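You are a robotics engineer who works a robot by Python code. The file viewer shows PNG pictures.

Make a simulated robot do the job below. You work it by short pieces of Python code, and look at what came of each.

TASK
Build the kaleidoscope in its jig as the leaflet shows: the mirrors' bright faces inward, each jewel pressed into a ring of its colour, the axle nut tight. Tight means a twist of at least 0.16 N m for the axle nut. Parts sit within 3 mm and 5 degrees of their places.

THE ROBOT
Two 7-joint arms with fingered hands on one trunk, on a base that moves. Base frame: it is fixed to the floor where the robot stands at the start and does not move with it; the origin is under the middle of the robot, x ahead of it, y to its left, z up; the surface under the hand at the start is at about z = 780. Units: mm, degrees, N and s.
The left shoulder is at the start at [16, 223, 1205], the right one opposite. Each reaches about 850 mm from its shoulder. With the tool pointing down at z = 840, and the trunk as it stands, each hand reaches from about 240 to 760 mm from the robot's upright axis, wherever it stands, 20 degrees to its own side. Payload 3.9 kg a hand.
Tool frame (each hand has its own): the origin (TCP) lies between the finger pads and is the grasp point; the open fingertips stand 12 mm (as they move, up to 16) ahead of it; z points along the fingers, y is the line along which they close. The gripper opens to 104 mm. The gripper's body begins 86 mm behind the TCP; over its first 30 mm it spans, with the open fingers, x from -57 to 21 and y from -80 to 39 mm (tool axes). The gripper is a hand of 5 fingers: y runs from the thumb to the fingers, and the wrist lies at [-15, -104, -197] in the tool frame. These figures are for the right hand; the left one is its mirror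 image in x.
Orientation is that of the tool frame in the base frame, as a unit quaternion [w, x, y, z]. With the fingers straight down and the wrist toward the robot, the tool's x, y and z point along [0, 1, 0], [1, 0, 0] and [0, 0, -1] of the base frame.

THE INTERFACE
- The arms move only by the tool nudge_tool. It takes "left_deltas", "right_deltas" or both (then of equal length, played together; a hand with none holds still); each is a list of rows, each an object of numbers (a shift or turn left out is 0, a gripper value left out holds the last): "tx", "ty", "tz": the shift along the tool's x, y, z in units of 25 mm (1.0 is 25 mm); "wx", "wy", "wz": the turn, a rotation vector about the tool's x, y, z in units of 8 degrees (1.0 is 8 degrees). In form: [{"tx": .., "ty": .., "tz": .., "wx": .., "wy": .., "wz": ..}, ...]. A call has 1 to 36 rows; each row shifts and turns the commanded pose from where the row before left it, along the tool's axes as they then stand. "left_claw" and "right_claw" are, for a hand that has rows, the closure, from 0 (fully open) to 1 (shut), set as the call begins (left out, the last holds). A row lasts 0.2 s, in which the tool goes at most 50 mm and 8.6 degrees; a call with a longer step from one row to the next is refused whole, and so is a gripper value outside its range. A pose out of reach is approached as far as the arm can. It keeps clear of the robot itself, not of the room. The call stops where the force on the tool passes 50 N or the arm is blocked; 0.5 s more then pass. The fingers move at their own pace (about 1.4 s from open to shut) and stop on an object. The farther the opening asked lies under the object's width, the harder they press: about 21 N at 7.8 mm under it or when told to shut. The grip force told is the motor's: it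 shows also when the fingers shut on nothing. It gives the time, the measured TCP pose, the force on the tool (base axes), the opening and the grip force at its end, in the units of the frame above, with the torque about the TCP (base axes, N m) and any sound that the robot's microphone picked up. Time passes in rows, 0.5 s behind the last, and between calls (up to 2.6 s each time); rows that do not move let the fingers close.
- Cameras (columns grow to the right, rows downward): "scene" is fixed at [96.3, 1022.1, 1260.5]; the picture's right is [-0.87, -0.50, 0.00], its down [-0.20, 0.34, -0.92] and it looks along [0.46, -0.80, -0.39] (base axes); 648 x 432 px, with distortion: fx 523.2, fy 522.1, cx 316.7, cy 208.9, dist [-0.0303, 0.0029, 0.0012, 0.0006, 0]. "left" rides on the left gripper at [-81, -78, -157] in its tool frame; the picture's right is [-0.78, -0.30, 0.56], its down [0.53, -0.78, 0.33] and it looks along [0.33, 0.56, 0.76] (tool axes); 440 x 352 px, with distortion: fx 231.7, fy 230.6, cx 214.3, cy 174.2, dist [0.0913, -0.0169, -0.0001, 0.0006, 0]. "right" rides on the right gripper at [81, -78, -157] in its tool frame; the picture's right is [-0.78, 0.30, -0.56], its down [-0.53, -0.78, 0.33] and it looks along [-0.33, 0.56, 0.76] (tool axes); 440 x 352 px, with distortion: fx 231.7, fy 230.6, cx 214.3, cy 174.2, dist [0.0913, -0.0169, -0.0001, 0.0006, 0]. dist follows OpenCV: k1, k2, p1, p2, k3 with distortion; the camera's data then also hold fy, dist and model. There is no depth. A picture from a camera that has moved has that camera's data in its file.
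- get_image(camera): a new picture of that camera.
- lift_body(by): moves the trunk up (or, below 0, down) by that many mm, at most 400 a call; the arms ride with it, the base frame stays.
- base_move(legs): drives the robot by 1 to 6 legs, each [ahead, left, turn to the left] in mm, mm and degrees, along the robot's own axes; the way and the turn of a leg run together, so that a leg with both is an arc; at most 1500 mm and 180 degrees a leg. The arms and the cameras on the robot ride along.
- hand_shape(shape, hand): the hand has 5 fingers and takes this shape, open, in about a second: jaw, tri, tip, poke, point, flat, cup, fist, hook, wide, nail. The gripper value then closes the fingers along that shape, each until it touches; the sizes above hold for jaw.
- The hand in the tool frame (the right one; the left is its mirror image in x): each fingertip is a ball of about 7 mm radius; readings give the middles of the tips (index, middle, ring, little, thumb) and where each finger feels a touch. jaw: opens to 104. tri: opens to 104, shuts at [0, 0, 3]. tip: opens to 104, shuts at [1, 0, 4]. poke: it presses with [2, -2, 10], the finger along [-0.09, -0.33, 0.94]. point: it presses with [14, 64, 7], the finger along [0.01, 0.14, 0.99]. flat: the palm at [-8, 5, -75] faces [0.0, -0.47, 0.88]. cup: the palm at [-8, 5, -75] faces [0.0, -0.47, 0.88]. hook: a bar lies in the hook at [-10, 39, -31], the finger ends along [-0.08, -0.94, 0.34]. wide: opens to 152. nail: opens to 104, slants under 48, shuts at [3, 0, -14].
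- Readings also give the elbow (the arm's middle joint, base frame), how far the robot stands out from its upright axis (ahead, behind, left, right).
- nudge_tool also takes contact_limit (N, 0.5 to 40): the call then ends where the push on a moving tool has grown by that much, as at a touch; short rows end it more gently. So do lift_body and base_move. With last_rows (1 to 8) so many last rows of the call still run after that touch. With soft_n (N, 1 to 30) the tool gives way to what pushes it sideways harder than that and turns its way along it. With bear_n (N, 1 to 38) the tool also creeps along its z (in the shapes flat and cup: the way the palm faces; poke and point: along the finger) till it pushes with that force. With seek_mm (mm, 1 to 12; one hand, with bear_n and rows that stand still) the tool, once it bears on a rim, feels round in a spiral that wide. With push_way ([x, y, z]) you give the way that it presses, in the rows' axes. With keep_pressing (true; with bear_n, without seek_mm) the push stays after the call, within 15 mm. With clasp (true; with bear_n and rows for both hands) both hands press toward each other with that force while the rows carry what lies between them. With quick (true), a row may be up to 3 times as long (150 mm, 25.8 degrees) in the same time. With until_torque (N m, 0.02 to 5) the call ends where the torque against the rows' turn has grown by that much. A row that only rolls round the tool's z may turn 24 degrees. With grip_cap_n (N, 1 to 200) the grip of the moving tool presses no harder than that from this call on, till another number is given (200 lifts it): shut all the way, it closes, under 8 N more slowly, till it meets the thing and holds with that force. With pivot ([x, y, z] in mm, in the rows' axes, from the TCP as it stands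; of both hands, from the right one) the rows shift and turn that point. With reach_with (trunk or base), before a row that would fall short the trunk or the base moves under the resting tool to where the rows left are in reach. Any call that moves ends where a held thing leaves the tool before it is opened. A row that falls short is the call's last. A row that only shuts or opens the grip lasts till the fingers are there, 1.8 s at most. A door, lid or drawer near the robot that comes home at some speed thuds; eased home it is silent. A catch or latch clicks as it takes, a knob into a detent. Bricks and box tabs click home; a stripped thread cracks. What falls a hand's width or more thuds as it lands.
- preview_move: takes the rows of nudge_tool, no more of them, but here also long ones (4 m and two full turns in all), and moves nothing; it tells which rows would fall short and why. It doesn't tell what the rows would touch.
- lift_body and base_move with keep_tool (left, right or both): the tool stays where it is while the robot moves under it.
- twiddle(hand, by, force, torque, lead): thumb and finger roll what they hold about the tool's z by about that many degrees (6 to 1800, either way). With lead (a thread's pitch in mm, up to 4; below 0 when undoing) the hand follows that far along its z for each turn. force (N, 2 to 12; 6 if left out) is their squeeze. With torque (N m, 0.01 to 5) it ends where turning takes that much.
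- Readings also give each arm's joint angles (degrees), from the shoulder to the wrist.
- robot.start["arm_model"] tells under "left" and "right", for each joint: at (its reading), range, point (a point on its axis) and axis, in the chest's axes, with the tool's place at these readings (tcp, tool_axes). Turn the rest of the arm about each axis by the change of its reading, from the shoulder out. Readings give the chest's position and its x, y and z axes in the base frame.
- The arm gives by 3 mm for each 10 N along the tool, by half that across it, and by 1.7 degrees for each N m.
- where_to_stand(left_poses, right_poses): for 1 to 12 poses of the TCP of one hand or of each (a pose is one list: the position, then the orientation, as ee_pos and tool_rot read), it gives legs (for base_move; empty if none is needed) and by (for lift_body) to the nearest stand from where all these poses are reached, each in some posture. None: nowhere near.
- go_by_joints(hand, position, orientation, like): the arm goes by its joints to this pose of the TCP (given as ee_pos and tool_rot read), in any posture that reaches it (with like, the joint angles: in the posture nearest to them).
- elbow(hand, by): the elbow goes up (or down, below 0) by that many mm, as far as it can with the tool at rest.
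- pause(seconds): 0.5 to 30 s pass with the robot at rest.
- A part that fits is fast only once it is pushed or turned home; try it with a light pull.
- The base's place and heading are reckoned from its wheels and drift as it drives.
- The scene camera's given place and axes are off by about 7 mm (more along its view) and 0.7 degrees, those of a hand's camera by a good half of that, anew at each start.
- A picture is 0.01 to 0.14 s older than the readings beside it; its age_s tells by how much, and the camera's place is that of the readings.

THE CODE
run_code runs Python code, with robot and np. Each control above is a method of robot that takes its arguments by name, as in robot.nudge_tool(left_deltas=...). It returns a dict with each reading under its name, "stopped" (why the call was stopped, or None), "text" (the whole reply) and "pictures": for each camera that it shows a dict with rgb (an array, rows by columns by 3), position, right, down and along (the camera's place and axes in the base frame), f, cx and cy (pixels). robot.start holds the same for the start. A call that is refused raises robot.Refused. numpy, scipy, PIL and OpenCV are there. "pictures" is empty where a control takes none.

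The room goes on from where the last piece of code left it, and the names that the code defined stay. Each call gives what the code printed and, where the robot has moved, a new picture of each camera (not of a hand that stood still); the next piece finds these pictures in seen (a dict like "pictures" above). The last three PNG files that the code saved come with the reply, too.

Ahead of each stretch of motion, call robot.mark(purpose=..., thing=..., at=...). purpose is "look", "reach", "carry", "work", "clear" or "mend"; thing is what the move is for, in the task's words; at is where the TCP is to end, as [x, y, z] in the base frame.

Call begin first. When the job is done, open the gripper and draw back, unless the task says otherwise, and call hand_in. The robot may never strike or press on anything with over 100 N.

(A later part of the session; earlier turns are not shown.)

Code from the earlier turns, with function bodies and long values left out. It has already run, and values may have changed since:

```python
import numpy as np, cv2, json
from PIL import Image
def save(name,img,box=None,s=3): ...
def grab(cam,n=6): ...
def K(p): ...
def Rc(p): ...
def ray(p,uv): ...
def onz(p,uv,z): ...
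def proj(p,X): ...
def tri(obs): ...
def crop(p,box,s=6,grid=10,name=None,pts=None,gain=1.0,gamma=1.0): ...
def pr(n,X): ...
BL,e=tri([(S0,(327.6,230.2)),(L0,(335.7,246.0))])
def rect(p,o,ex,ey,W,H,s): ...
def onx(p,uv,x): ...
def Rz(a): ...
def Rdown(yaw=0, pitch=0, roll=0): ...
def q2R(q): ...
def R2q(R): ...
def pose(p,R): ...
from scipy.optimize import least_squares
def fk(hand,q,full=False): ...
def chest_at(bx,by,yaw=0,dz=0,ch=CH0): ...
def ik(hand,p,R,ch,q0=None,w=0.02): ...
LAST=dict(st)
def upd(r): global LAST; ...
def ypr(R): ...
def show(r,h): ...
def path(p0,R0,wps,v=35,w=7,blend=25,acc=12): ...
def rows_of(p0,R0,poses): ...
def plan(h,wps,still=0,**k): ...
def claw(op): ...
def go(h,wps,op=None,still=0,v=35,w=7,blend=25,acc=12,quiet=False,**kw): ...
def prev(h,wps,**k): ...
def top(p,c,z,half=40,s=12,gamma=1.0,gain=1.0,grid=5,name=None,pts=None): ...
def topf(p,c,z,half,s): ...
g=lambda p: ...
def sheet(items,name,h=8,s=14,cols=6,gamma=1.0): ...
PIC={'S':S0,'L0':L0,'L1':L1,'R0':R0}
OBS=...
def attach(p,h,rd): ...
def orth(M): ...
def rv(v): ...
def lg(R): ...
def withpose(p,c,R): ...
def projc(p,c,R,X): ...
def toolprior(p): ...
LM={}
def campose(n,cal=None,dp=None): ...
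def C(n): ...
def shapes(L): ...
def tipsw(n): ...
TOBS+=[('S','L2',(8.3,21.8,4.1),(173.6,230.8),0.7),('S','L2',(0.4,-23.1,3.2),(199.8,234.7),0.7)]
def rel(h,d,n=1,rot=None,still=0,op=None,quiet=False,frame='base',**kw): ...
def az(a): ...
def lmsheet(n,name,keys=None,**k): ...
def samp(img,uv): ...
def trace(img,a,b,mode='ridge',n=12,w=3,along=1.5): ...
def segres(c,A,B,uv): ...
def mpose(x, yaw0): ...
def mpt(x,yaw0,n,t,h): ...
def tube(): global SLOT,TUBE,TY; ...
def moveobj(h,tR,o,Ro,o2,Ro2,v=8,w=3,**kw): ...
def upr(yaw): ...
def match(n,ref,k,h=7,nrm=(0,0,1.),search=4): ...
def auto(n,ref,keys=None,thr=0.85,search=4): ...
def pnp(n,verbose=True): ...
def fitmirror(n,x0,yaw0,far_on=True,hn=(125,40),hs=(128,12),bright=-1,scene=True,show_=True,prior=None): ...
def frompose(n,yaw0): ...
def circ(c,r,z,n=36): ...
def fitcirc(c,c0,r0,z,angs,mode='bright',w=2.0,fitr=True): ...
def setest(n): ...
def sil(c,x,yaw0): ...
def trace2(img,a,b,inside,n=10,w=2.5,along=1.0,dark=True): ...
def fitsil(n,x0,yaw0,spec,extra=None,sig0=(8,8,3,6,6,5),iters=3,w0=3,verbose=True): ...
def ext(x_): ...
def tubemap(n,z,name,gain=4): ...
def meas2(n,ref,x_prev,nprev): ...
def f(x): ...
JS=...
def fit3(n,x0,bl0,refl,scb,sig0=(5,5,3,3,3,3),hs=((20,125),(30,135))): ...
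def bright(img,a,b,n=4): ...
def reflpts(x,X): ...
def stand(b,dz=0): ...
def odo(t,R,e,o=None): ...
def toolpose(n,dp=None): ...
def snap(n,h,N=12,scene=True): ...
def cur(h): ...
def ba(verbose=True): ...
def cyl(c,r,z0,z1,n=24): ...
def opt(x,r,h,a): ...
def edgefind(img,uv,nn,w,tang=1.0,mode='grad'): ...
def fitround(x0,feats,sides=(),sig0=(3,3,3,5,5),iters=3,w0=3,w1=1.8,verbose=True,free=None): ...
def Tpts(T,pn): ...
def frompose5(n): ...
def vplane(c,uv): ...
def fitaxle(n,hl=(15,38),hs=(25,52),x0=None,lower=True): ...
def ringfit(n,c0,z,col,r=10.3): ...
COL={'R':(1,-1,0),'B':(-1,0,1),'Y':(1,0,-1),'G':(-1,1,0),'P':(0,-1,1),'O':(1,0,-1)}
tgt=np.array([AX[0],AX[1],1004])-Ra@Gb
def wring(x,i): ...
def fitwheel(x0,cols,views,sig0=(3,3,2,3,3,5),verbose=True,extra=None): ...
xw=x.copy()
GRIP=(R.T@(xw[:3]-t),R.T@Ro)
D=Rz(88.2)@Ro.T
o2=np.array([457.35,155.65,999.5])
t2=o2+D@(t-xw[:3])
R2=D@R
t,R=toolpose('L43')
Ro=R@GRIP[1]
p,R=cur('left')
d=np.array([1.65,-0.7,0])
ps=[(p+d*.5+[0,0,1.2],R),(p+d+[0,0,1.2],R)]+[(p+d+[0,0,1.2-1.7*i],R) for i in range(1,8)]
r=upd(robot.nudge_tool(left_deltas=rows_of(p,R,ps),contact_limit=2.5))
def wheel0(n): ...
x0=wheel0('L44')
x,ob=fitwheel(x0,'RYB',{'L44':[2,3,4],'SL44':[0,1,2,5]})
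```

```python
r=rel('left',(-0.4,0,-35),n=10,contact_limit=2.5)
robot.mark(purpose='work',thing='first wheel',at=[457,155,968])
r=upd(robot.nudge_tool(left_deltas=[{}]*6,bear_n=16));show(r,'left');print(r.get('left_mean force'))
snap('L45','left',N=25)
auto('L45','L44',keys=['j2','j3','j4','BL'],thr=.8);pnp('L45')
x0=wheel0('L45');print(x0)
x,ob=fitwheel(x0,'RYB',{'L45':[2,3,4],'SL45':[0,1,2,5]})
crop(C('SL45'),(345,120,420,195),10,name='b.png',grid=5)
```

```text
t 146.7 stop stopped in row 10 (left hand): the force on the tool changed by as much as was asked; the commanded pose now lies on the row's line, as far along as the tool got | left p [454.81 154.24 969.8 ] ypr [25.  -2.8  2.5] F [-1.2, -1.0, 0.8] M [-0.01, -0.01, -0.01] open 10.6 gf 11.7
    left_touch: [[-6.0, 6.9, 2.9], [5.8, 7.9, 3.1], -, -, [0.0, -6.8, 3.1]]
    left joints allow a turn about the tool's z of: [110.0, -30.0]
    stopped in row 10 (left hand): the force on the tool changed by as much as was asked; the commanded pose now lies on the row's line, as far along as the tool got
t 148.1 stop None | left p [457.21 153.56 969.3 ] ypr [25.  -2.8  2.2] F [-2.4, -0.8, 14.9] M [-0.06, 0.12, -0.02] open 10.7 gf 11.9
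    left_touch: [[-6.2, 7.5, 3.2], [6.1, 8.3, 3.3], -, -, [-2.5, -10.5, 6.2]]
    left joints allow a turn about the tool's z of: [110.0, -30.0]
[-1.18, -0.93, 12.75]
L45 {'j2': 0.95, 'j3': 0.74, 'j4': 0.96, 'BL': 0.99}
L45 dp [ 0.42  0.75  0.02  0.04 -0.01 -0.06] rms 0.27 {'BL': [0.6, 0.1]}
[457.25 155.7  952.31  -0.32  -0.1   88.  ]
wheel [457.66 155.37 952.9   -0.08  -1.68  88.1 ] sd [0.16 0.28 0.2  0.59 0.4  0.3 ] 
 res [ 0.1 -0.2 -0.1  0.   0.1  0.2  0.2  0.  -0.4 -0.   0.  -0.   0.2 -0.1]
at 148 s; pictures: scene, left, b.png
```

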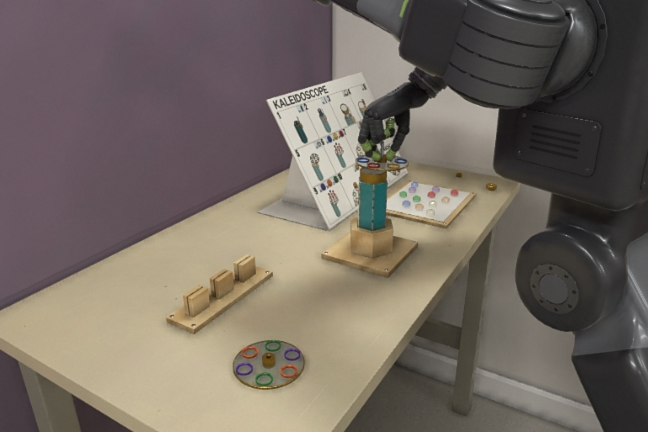

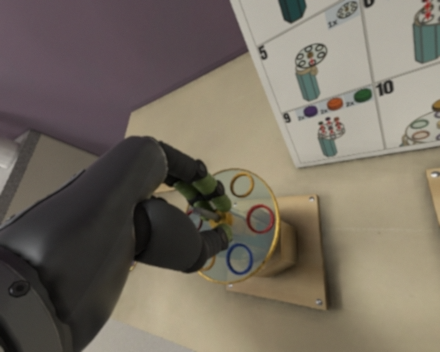

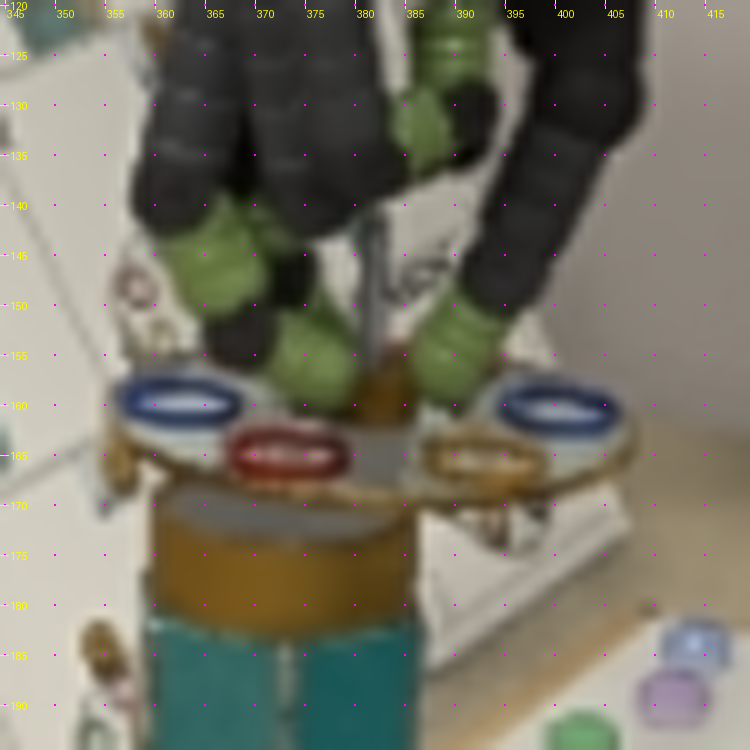

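```python
robot.mark(purpose='clear',thing='first wheel',at=[457,156,1015])
r=rel('left',(0,0,8),n=2)
r=rel('left',(0,0,0.8),n=1,op=19)
r=upd(robot.hand_shape(shape='nail',hand='right'));print(r['right_fingertips'],r['right_opening'])
def go2(lw,rw,lop=None,rop=None,delay=(0,0),still=1,lk={},rk={},**kw):
    a=[{}]*delay[0]+plan('left',lw,**lk);b=[{}]*delay[1]+plan('right',rw,**rk);n=max(len(a),len(b))+still
    a+= [{}]*(n-len(a));b+=[{}]*(n-len(b));k=dict(left_deltas=a,right_deltas=b)
    if lop is not None:k['left_claw']=claw(lop)
    if rop is not None:k['right_claw']=claw(rop)
    r=upd(robot.nudge_tool(**k,**kw));show(r,'left');show(r,'right');return r
p,R=cur('left');J=LM['R1']
robot.mark(purpose='reach',thing='red jewel',at=[J[0],J[1],800])
r=go2([(p+[0,0,55],R),((520,260,1030),Rdown(15)),((620,420,960),Rdown(0))],[((J[0],J[1],880),Rdown(-10)),((J[0],J[1],812),Rdown(-10))],rop=29,lk=dict(blend=18,acc=8),rk=dict(acc=10))
print(r['right_fingertips'],r['right_joint angles'],r['right_elbow'])
snap('R3','right',N=25)
crop(C('R3'),(130,130,290,280),7,name='a.png',gamma=.8,pts=proj(C('R3'),np.r_[tipsw('R3'),[LM[k] for k in list(JS)[:12]]]))
crop(C('SR3'),(380,120,480,230),10,name='b.png',gamma=.7,pts=proj(C('SR3'),tipsw('R3')))
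crop(C('SR3'),(345,130,420,195),10,name='c.png',grid=5)
```

```text
t 148.8 stop None | left p [457.61 154.36 969.4 ] ypr [25.  -2.7  2.6] F [-0.5, -0.7, 0.2] M [-0.01, 0.03, 0.01] open 10.5 gf 11.9
    left_touch: [[-6.2, 7.1, 3.8], [5.7, 8.1, 2.9], -, -, [0.1, -7.7, 2.6]]
    left joints allow a turn about the tool's z of: [110.0, -30.0]
t 150.1 stop None | left p [455.4  154.84 970.  ] ypr [25.  -2.9  2.5] F [0.0, 0.2, -0.4] M [0.02, -0.01, 0.02] open 19.3 gf 0.0
    left joints allow a turn about the tool's z of: [110.0, -30.0]
[[0.0, 57.4, 2.8], [-8.9, -2.5, -45.2], [-25.6, -6.8, -53.4], [-35.9, -9.3, -56.0], [0.2, -58.8, 2.1]] 103.4
t 155.0 stop None | left p [620.61 422.31 963.7 ] ypr [-0.2  0.   0.3] F [0.4, 0.3, -0.1] M [-0.02, 0.03, -0.03] open 20.0 gf 0.1
    left joints allow a turn about the tool's z of: [230.0, -100.0]
    right joints allow a turn about the tool's z of: [120.0, -190.0]
t 155.0 stop None | right p [ 444.59 -123.36  815.3 ] ypr [-10.1  -0.1  -0.4] F [0.5, -0.6, 0.3] M [0.02, 0.01, -0.01] open 28.5 gf 0.0
    left joints allow a turn about the tool's z of: [230.0, -100.0]
    right joints allow a turn about the tool's z of: [120.0, -190.0]
[[2.1, 21.7, -14.5], [-8.0, -4.0, -46.4], [-24.8, -7.5, -55.5], [-36.8, -9.1, -62.4], [1.9, -22.0, -15.3]] [17.4, 31.5, -20.7, 104.0, 28.5, -70.0, 12.1] [44.1, -121.4, 942.6]
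at 155 s; pictures: scene, right, left, a.png, b.png, c.png
```

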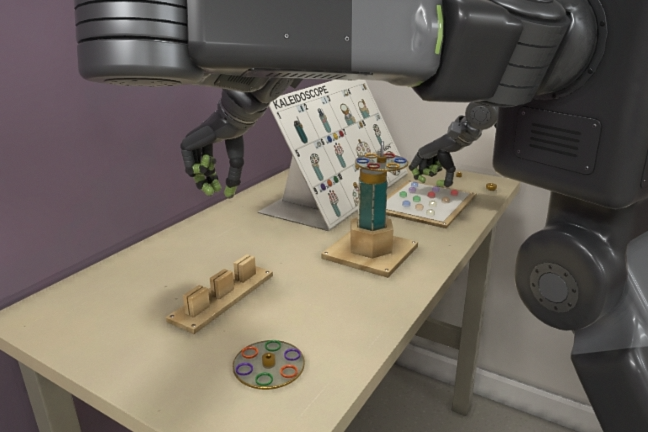

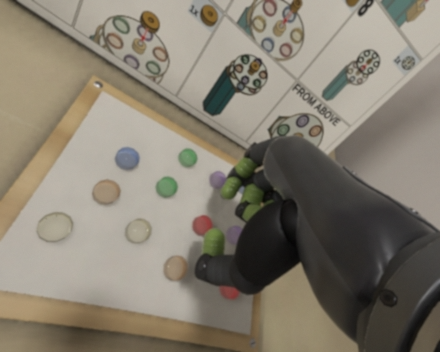

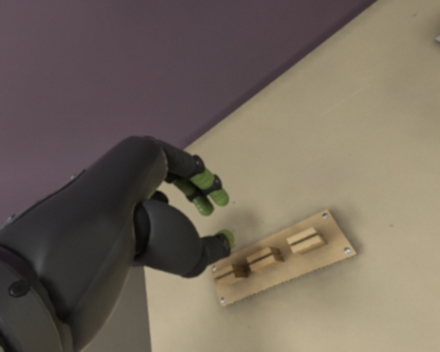

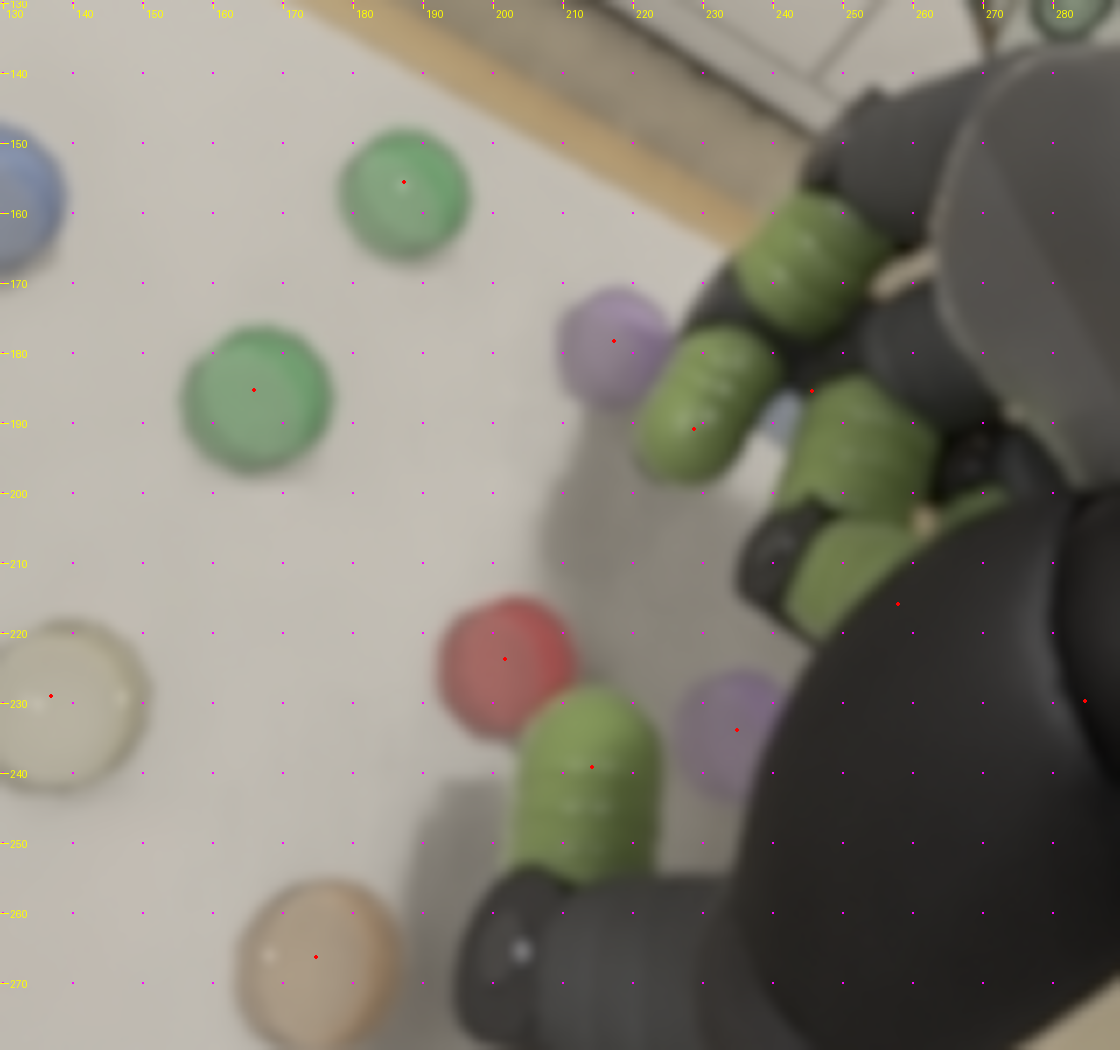

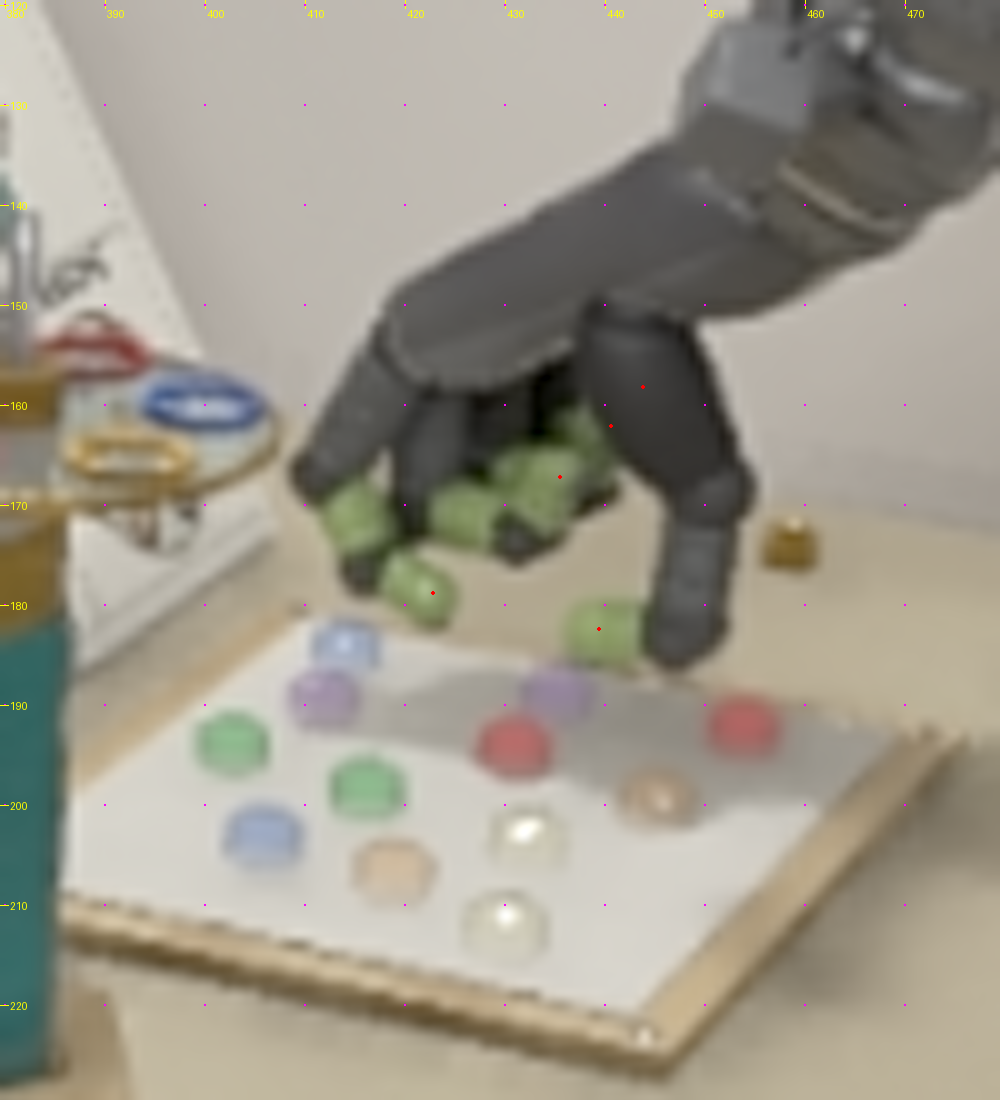

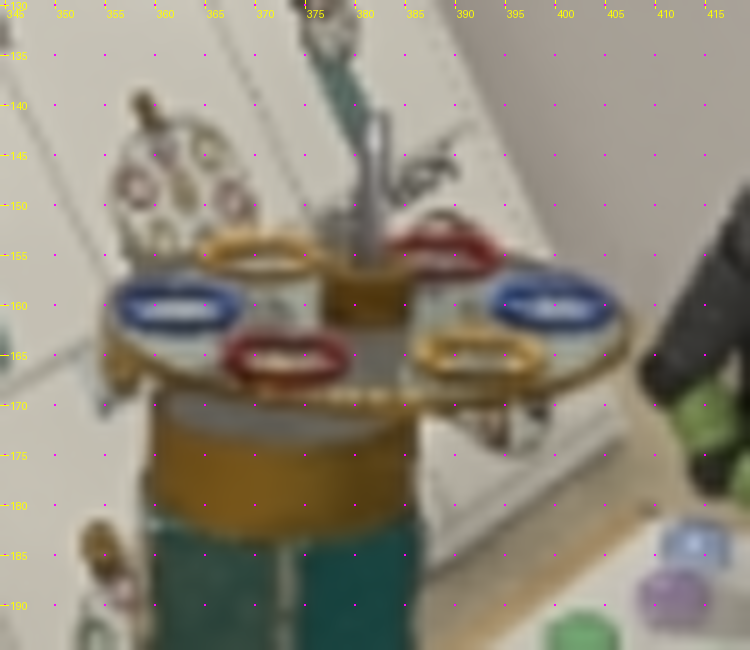

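```python
PIC['R3']=dict(attach(grab('right',40),'right',LAST),epoch=1,rd=dict(LAST))
ims=[np.array(crop(C('R3'),(u-20,v-20,u+20,v+20),12,grid=5,gamma=1.6,gain=1.25)) for u,v in [(166,187),(127,158),(106,191),(55,227),(138,230),(202,225)]]
Image.fromarray(np.concatenate([np.concatenate(ims[:3],1),np.concatenate(ims[3:],1)],0)).save('a.png')
bc=onz(C('S'),(300,150),0)*0
TLc,BLc,TRc=LM['TL'],np.array(BL),LM['TR'];ex=(TRc-TLc)/np.linalg.norm(TRc-TLc);ey=(BLc-TLc)/np.linalg.norm(BLc-TLc)
a=rect(C('L1'),TLc+ex*20+ey*200,ex,ey,95,30,12);b=rect(C('L25'),TLc+ex*115+ey*112,ex,ey,95,30,12)
Image.fromarray(np.concatenate([a,b],0)).save('b.png')
crop(C('R3'),(60,0,230,100),8,name='c.png')
```

```text
at 155 s; pictures: a.png, b.png, c.png
```

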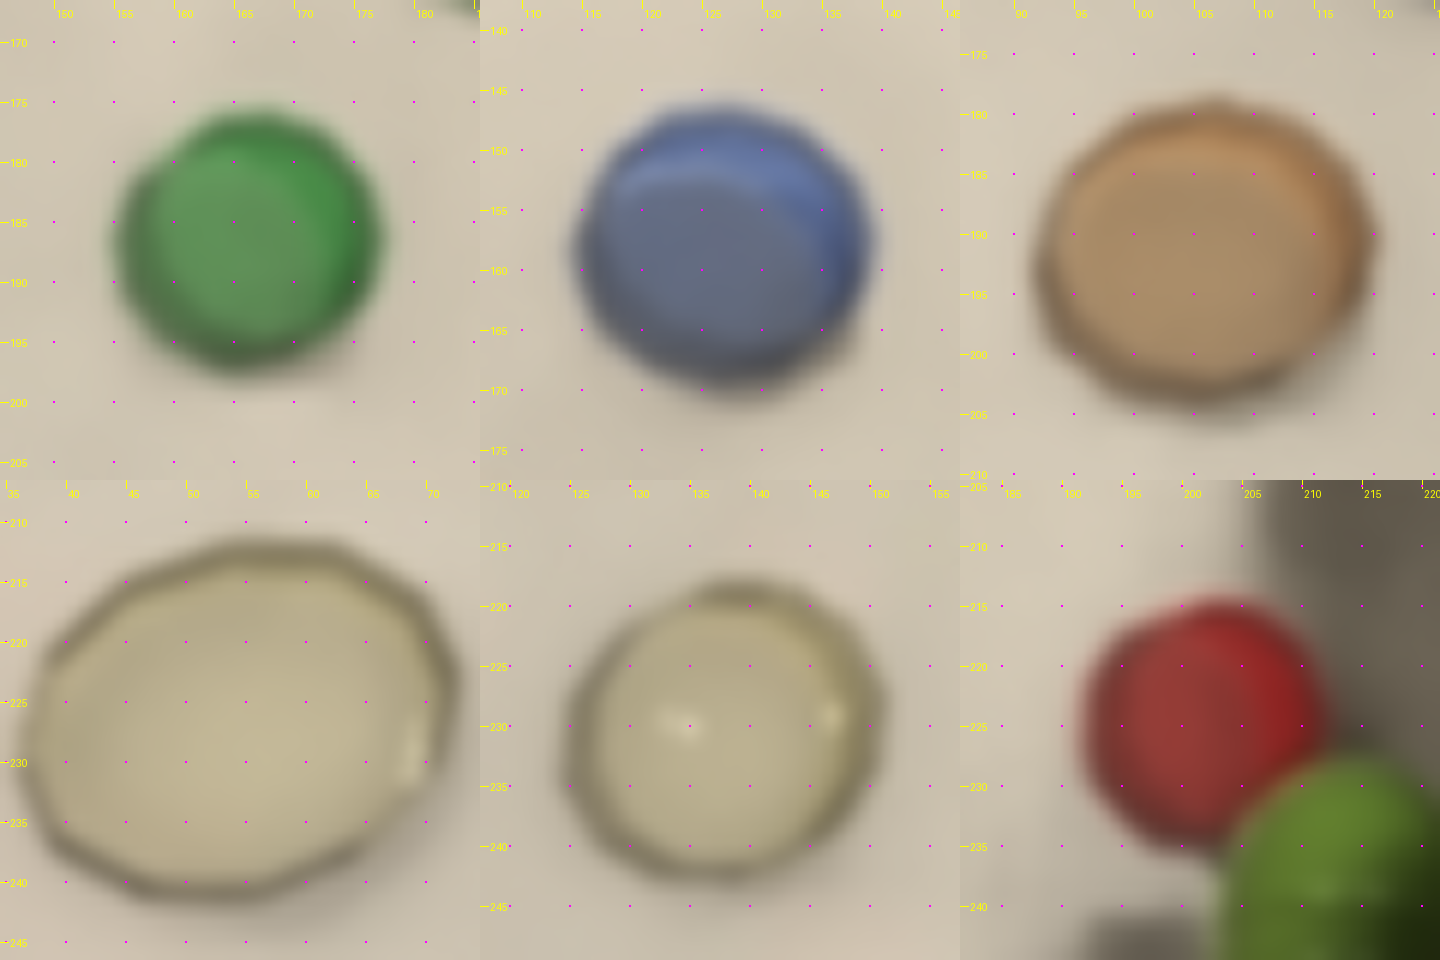

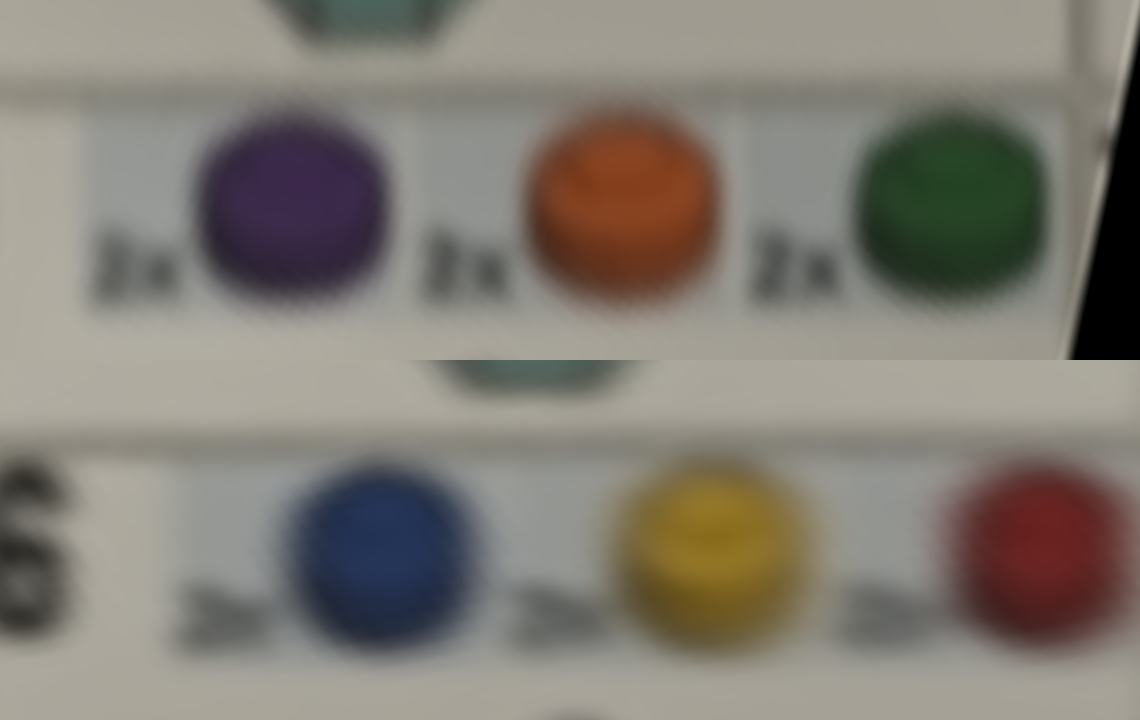

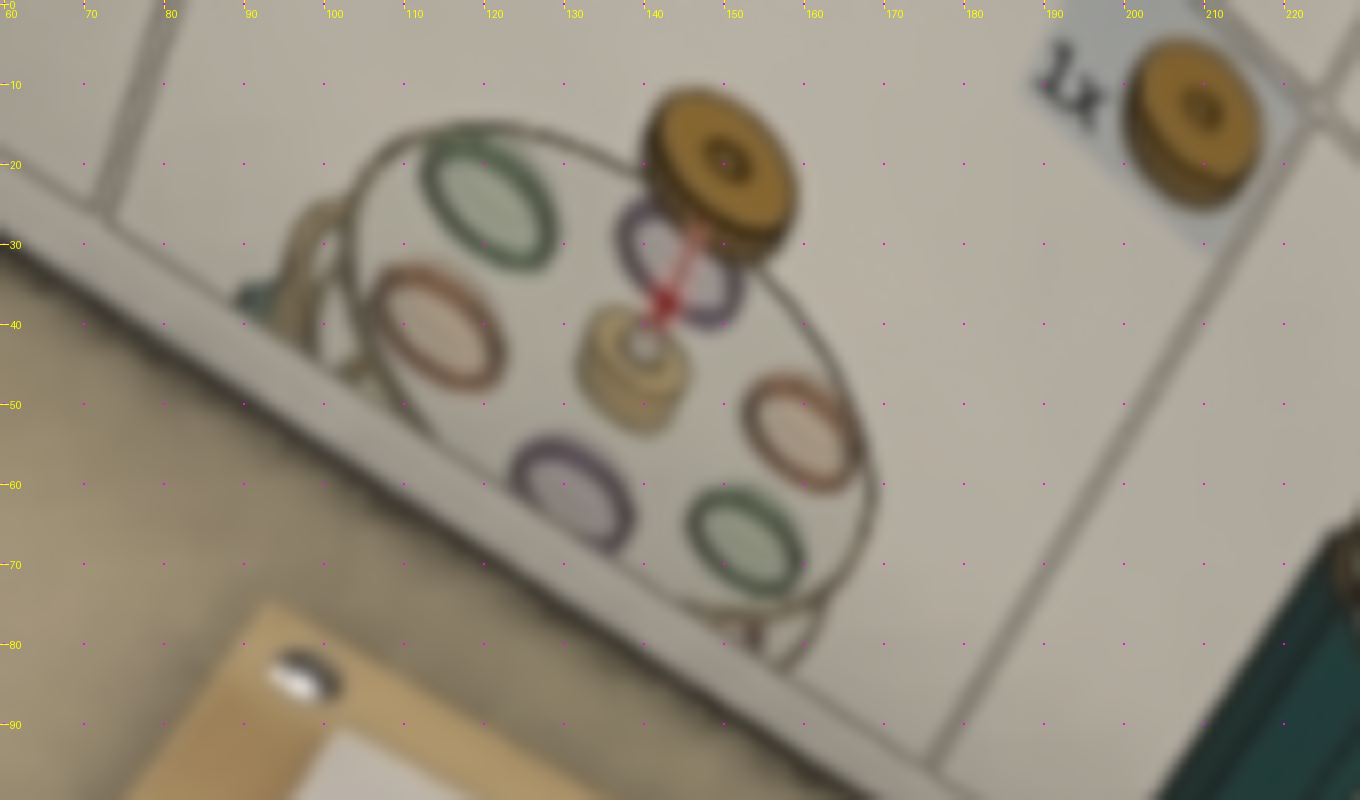

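```python
JN=list(JS)[:12]
def outline(c,X,rad=9,n=24,w=None):
    """edge points of a jewel about X, by colour difference from its middle"""
    uv0=proj(c,X);an=np.arange(n)*2*np.pi/n;out=[]
    hull=proj(c,np.r_[circ(X,rad,X[2]-4,36),circ(X,rad,X[2]+3,36)])-uv0
    for a in an:
        d=np.array([np.cos(a),np.sin(a)]);i=np.argmax(hull@d);w_=w or max(1.5,.25*np.abs(hull).max())
        out.append((edgefind(c['f32'],uv0+hull[i],d,w_,tang=.6,mode='up'),d))
    return np.array([o[0] for o in out]),np.array([o[1] for o in out])
OBS['R3']={'t5':(98.1,85.3),'G1':(187.6,157.2),'G2':(166.2,186.8),'B2':(126.8,157.8),'O2':(106,191.5),'Y1':(137.8,230.4),'Y2':(54.7,226.8),'O1':(175,268),'R1':(201.8,225)}
OBS['L25']['t5']=(185.3,167.2);OBS['L0']['t5']=(438.7,233.3)
TOBS+=[('R3','R3',(2.0,21.8,-14.6),(227.6,191.2),1.0),('R3','R3',(1.9,-22.0,-15.2),(213.6,238.0),1.0),('S','R3',(2.0,21.8,-14.6),(422.0,179.0),.7),('S','R3',(1.9,-22.0,-15.2),(439.5,182.6),.7)]
for k in [k for k in LM if k.startswith('w1_')]: LM.pop(k)
for n in ('L40','L27','L28','L29','L30','L31','L43','L44','L45'): OBS.pop(n,None)
ba();print(LM['t1'],LM['t3'],LM['t5'])
data=[]
for k in ['G1','G2','B2','O2','Y1']:
    for n in ('R3','Sx','L25'):
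        if n!='R3' and k in('Y1','O2'): continue
        data.append((k,n,*outline(C(n),LM[k])))
ks=['G1','G2','B2','O2','Y1']
def f(x):
    z0,r,h1,r2,h2,b1,b2,b3=x[:8];res=[]
    for k,n,pts,ds in data:
        c=C(n);xy=x[8+2*ks.index(k):10+2*ks.index(k)]
        H_=proj(c,np.r_[circ(xy,r,z0,48),circ(xy,r,z0+h1,48),circ(xy,r2,z0+h2,48)])
        res.append(((H_@ds.T).max(0)+{'R3':b1,'Sx':b2,'L25':b3}[n]-(pts*ds).sum(1))/.25)
    return np.concatenate(res+[[(z0-790.3)/2,(h1-7)/3,(r2/r-.68)/.08,(h2-h1-2)/1,b1/.15,b2/.2,b3/.2]])
s=least_squares(f,np.r_[790.3,8.8,7,6,9,0,0,0,np.concatenate([LM[k][:2] for k in ks])],loss='soft_l1');print(s.x[:8],np.sqrt(np.diag(np.linalg.inv(s.jac.T@s.jac)))[:8],np.sqrt(np.mean(s.fun**2)))
print(s.x[8:].reshape(-1,2),[LM[k] for k in ks])
for n,X in (('L42',wring(np.array([459.54,156.4,1002.48,-2.49,-1.39,91.09]),3)),):
    rr=np.arange(6,15,.5);print(rr)
    for a in (0,90,180,270): print(a,np.round(samp(PIC[n]['f32'],proj(C(n),X+rr[:,None]*az(a)))[:,1]))
```

```text
S rms 0.25 {'t1': (-0.2, 0.7), 'BR': (-0.2, -1.0)}
L0 rms 0.42 {'r4': (0.3, 0.7), 'BL': (-0.4, 0.7), 't5': (1.5, -0.8)}
L2 rms 0.32 {'r1': (-0.6, -1.3)}
R3 rms 0.27 {'t5': (-0.3, -1.0)}
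tool obs S L2 [ 0.3 -0.9]
tool obs R3 R3 [ 1.  -0.1]
tool obs R3 R3 [0.  1.3]
{'scene': [-0.04, -1.18, -1.11, 0.33, -0.54, -0.17], 'left': [-2.72, -0.28, -3.88, 0.25, 0.24, 0.14], 'right': [3.25, -2.14, -5.88, 0.02, 0.18, -0.03]} {0: array([0., 0., 0.]), 1: array([-1.36,  3.27,  0.48])}
L37 [ 0.91  1.13  0.03  0.04 -0.02 -0.03]
L42 [ 0.31  0.68 -0.09  0.    0.01 -0.06]
R3 [ 0.29  0.76  0.59  0.07 -0.06  0.14]
[ 527.96 -204.24  787.61] [369.83   6.97 787.74] [535.51   0.86 787.85]
[790.58   9.02   7.01   6.02   9.38  -0.01  -0.04  -0.02] [0.17 0.09 0.28 0.67 0.47 0.12 0.06 0.06] 0.8840978663830406
[[503.31 -94.21]
 [465.26 -82.11]
 [475.9  -43.17]
 [443.05 -38.96]
 [422.55 -70.65]] [array([503.44, -94.09, 794.77]), array([465.01, -81.78, 794.94]), array([476.03, -42.75, 794.37]), array([443.03, -38.69, 794.52]), array([422.24, -70.04, 795.68])]
[ 6.   6.5  7.   7.5  8.   8.5  9.   9.5 10.  10.5 11.  11.5 12.  12.5 13.  13.5 14.  14.5]
0 [148. 148. 147. 142. 130. 110.  80.  57.  41.  46.  66.  95. 117. 133. 139. 141. 142. 143.]
90 [139. 138. 135. 120.  99.  73.  49.  35.  31.  36.  51.  66.  85.  98. 107. 109. 110. 108.]
180 [99. 95. 96. 98. 95. 86. 74. 58. 46. 43. 51. 65. 80. 91. 95. 96. 96. 96.]
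270 [118. 117. 117. 114. 105.  94.  78.  65.  54.  49.  55.  74. 103. 122. 134. 135. 131. 122.]
at 155 s; pictures: none, as the robot has not moved
```

```python
setest('R3');t3,R3_=cur('right')
r=upd(robot.hand_shape(shape='tri',hand='right'))
J=LM['R1'].copy();Rj=Rdown(-10,-2.5)
tp=np.array([J[0],J[1],813.])-Rj@np.array([0,0.3,0]);tp[0]-=0.6
ps=[((t3+tp)/2,Rdown(-10,-1.2)),(tp,Rj)]
r=upd(robot.nudge_tool(right_deltas=rows_of(t3,R3_,ps)+[{}]*4,right_claw=claw(25)));show(r,'right');print(r['right_fingertips'])
snap('R4','right',N=20)
auto('R4','R3',keys=['t5','G1','G2','B2','O2','Y1','Y2','O1']);pnp('R4')
t,R=toolpose('R4');print(t,ypr(R),'jewel in tool',R.T@(J-t))
crop(C('R4'),(160,160,280,280),8,name='a.png',gamma=.8,pts=proj(C('R4'),np.r_[tipsw('R4'),cyl(J,9,790.6,797.6,12)]))
```

```text
est [ 444.9 -122.1  816. ] [-10.   -0.1  -0.3]
t 157.8 stop None | right p [ 439.37 -126.69  811.5 ] ypr [-10.1  -2.5  -0. ] F [0.7, 0.2, -0.1] M [0.0, -0.02, -0.03] open 24.4 gf 0.1
    right joints allow a turn about the tool's z of: [120.0, -190.0]
[[7.3, 15.7, 3.0], [-8.6, 17.7, 2.7], [-24.9, -6.9, -56.5], [-37.1, -7.8, -62.5], [-0.6, -15.6, 2.0]]
R4 {'t5': 0.98, 'G1': 0.87, 'G2': 0.97, 'B2': 0.82, 'O2': 0.93, 'Y1': 0.78, 'Y2': 0.98, 'O1': 0.94}
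R4 dp [ 0.79  1.35  0.25  0.05 -0.05  0.02] rms 0.52 {'t5': [-0.3, -1.2], 'Y2': [0.8, 0.2], 'O1': [-0.8, -0.1]}
[ 440.86 -124.32  812.16] [-10.1  -2.5   0.1] jewel in tool [ 0.28  1.63 18.04]
at 158 s; pictures: scene, right, a.png
```

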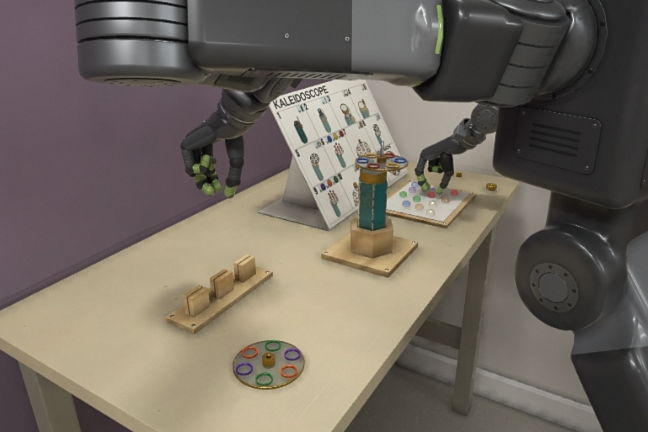

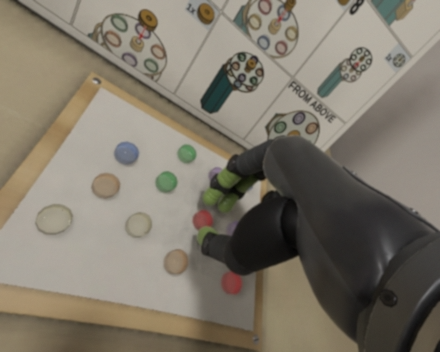

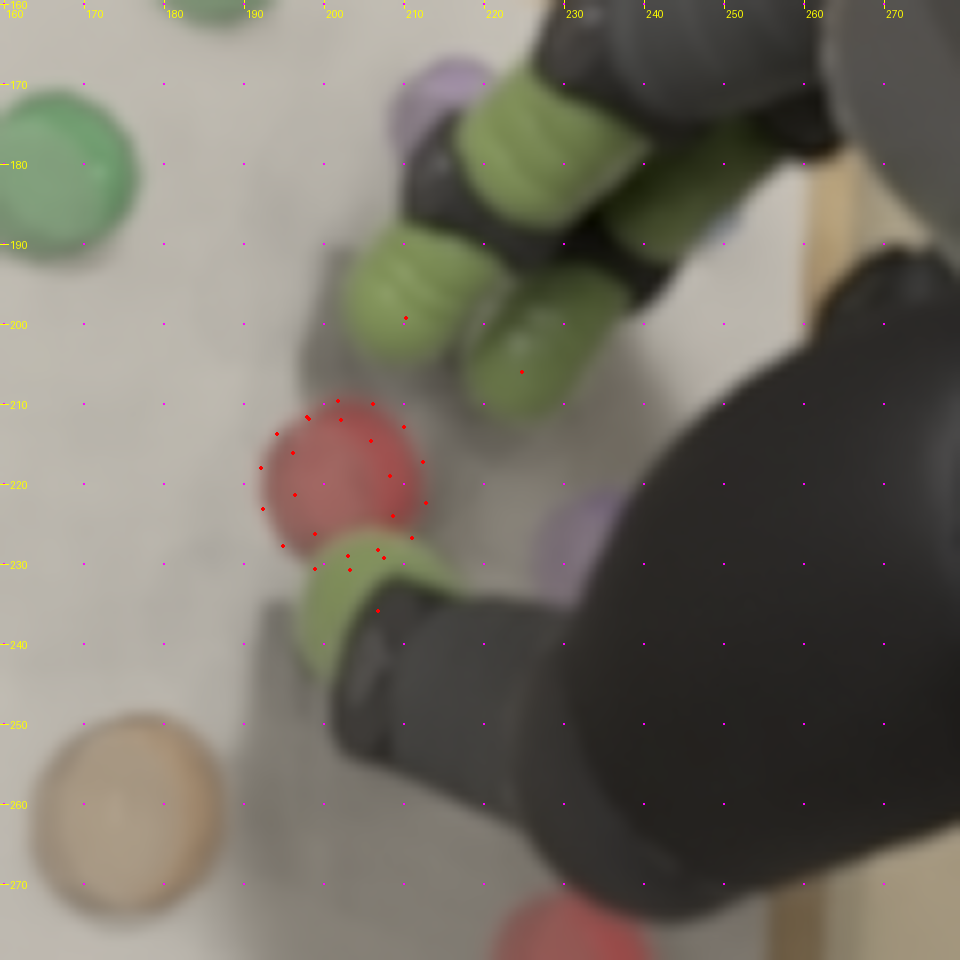

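```python
import inspect
crop(PIC['R4'],(0,0,440,352),3,grid=0,name='a.png')
crop(PIC['SR4'],(0,0,648,432),2,grid=0,name='b.png')
print(tipsw('R4'))
```

```text
[[ 457.71 -119.9   809.87]
 [ 456.88 -135.91  810.24]
 [ 427.24 -147.26  868.27]
 [ 423.95 -159.07  874.21]
 [ 425.5  -122.19  809.47]]
at 158 s; pictures: a.png, b.png
```

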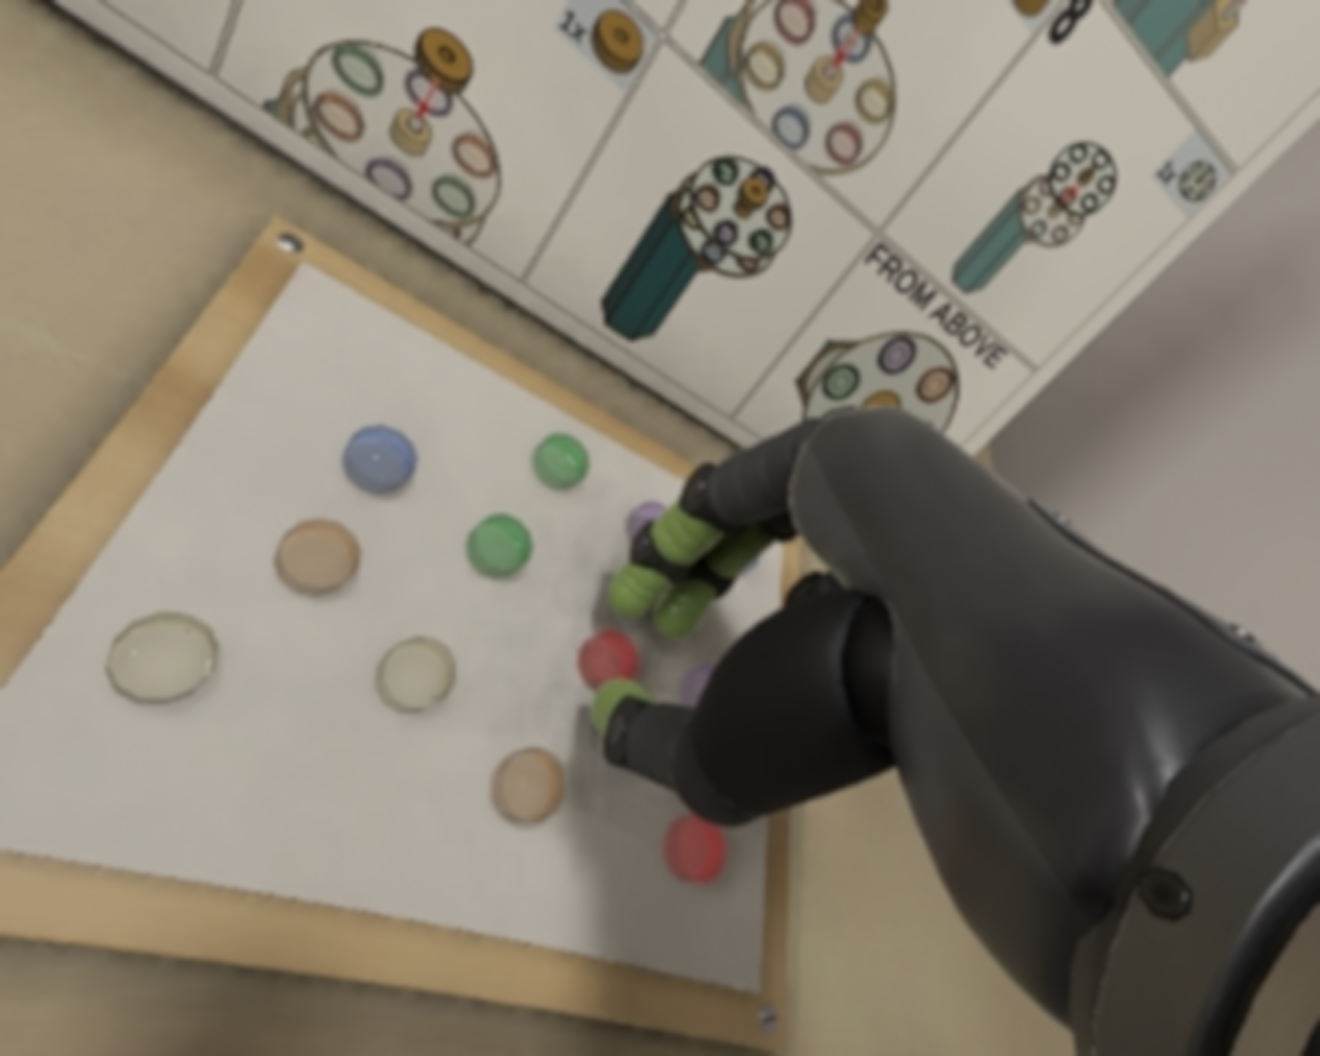

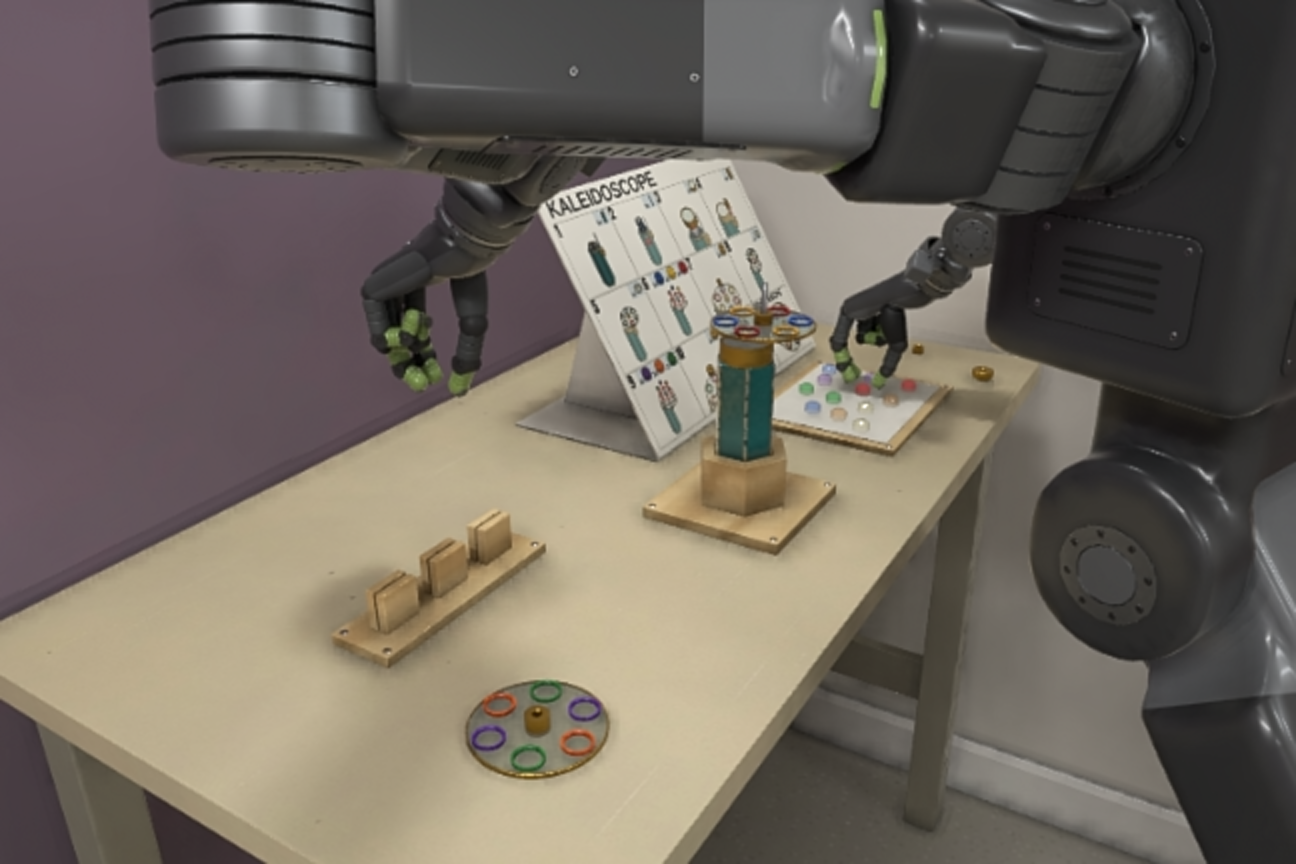

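```python
print(cur('right')[0])
robot.mark(purpose='reach',thing='red jewel',at=[438.8,-132.7,800])
r=rel('right',[0,0,-14],n=7,op=29,contact_limit=1.5)
snap('R5','right');auto('R5','R4');pnp('R5');print(toolpose('R5')[0],ypr(toolpose('R5')[1]));print(tipsw('R5'))
crop(PIC['R5'],(150,150,290,290),7,name='a.png')
```

```text
[ 439.37 -126.69  811.5 ]
t 159.6 stop stopped in row 7 (right hand): the force on the tool changed by as much as was asked; the commanded pose now lies on the row's line, as far along as the tool got | right p [ 441.76 -125.37  802.  ] ypr [-9.9 -2.3  0.1] F [0.3, -0.1, -0.5] M [0.0, -0.01, -0.02] open 28.6 gf 0.1
    right joints allow a turn about the tool's z of: [130.0, -190.0]
    stopped in row 7 (right hand): the force on the tool changed by as much as was asked; the commanded pose now lies on the row's line, as far along as the tool got
R5 {'t5': 0.99, 'G1': 0.92, 'G2': 0.96, 'O2': 0.87, 'Y2': 0.98, 'O1': 0.91}
R5 dp [ 0.97  1.23  0.59  0.06 -0.06 -0.02] rms 0.69 {'t5': [-0.2, -1.3], 'G2': [0.6, -0.0], 'Y2': [0.9, 0.1], 'O1': [-1.6, 0.3]}
[ 441.98 -124.4   802.9 ] [-10.   -2.4   0.1]
[[ 464.31 -120.01  800.3 ]
 [ 461.36 -136.44  799.15]
 [ 428.25 -148.01  858.49]
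 [ 425.49 -159.72  865.24]
 [ 420.98 -120.58  798.81]]
at 160 s; pictures: scene, right, a.png
```

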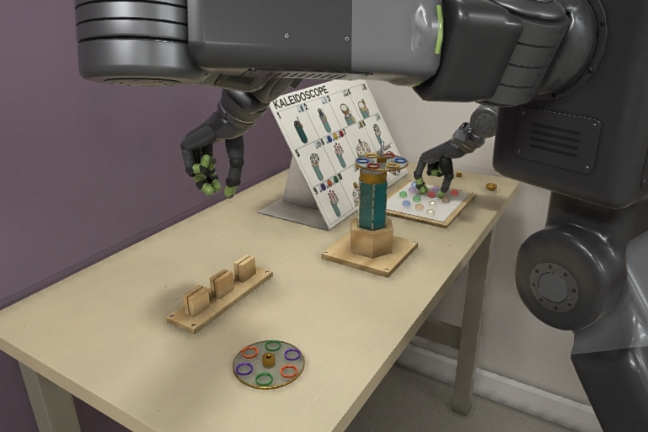

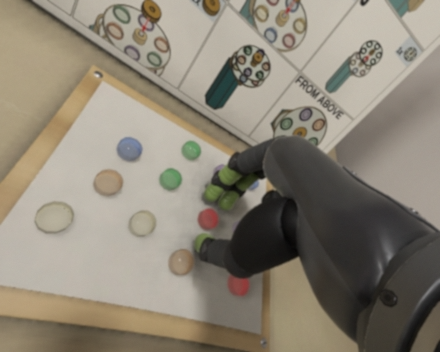

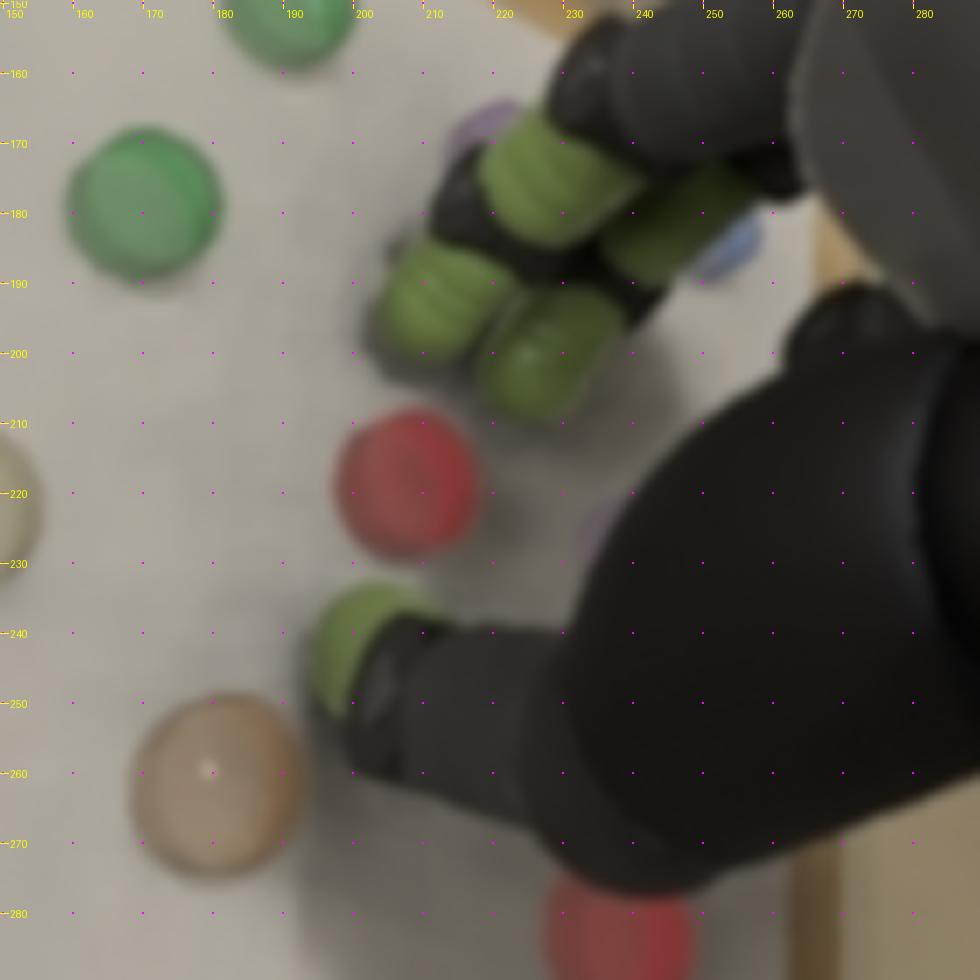

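```python
robot.mark(purpose='reach',thing='red jewel',at=[438.8,-132.7,802])
r=rel('right',[0,0,0],n=1,still=1,op=0,grip_cap_n=8)
print(r['right_fingertips'])
snap('R6','right');print(tipsw('R6'))
crop(PIC['R6'],(170,170,260,260),10,name='a.png')
```

```text
t 161.2 stop None | right p [ 441.05 -124.88  803.7 ] ypr [-10.1  -2.4   0.1] F [0.2, 0.0, 1.5] M [-0.01, -0.01, -0.02] open 10.4 gf 6.0
    right_touch: [[6.3, 6.8, 5.7], [-6.3, 5.5, 6.5], -, -, [-0.9, -9.4, 4.0]]
    right joints allow a turn about the tool's z of: [130.0, -190.0]
[[9.3, 11.2, 4.0], [-8.6, 11.2, 3.4], [-25.8, -7.1, -60.2], [-36.1, -8.2, -66.5], [-0.1, -14.1, 2.8]]
[[ 454.02 -117.38  800.09]
 [ 450.85 -135.    800.66]
 [ 427.14 -148.34  863.39]
 [ 423.98 -158.25  869.63]
 [ 427.43 -122.2   800.19]]
at 161 s; pictures: scene, right, a.png
```

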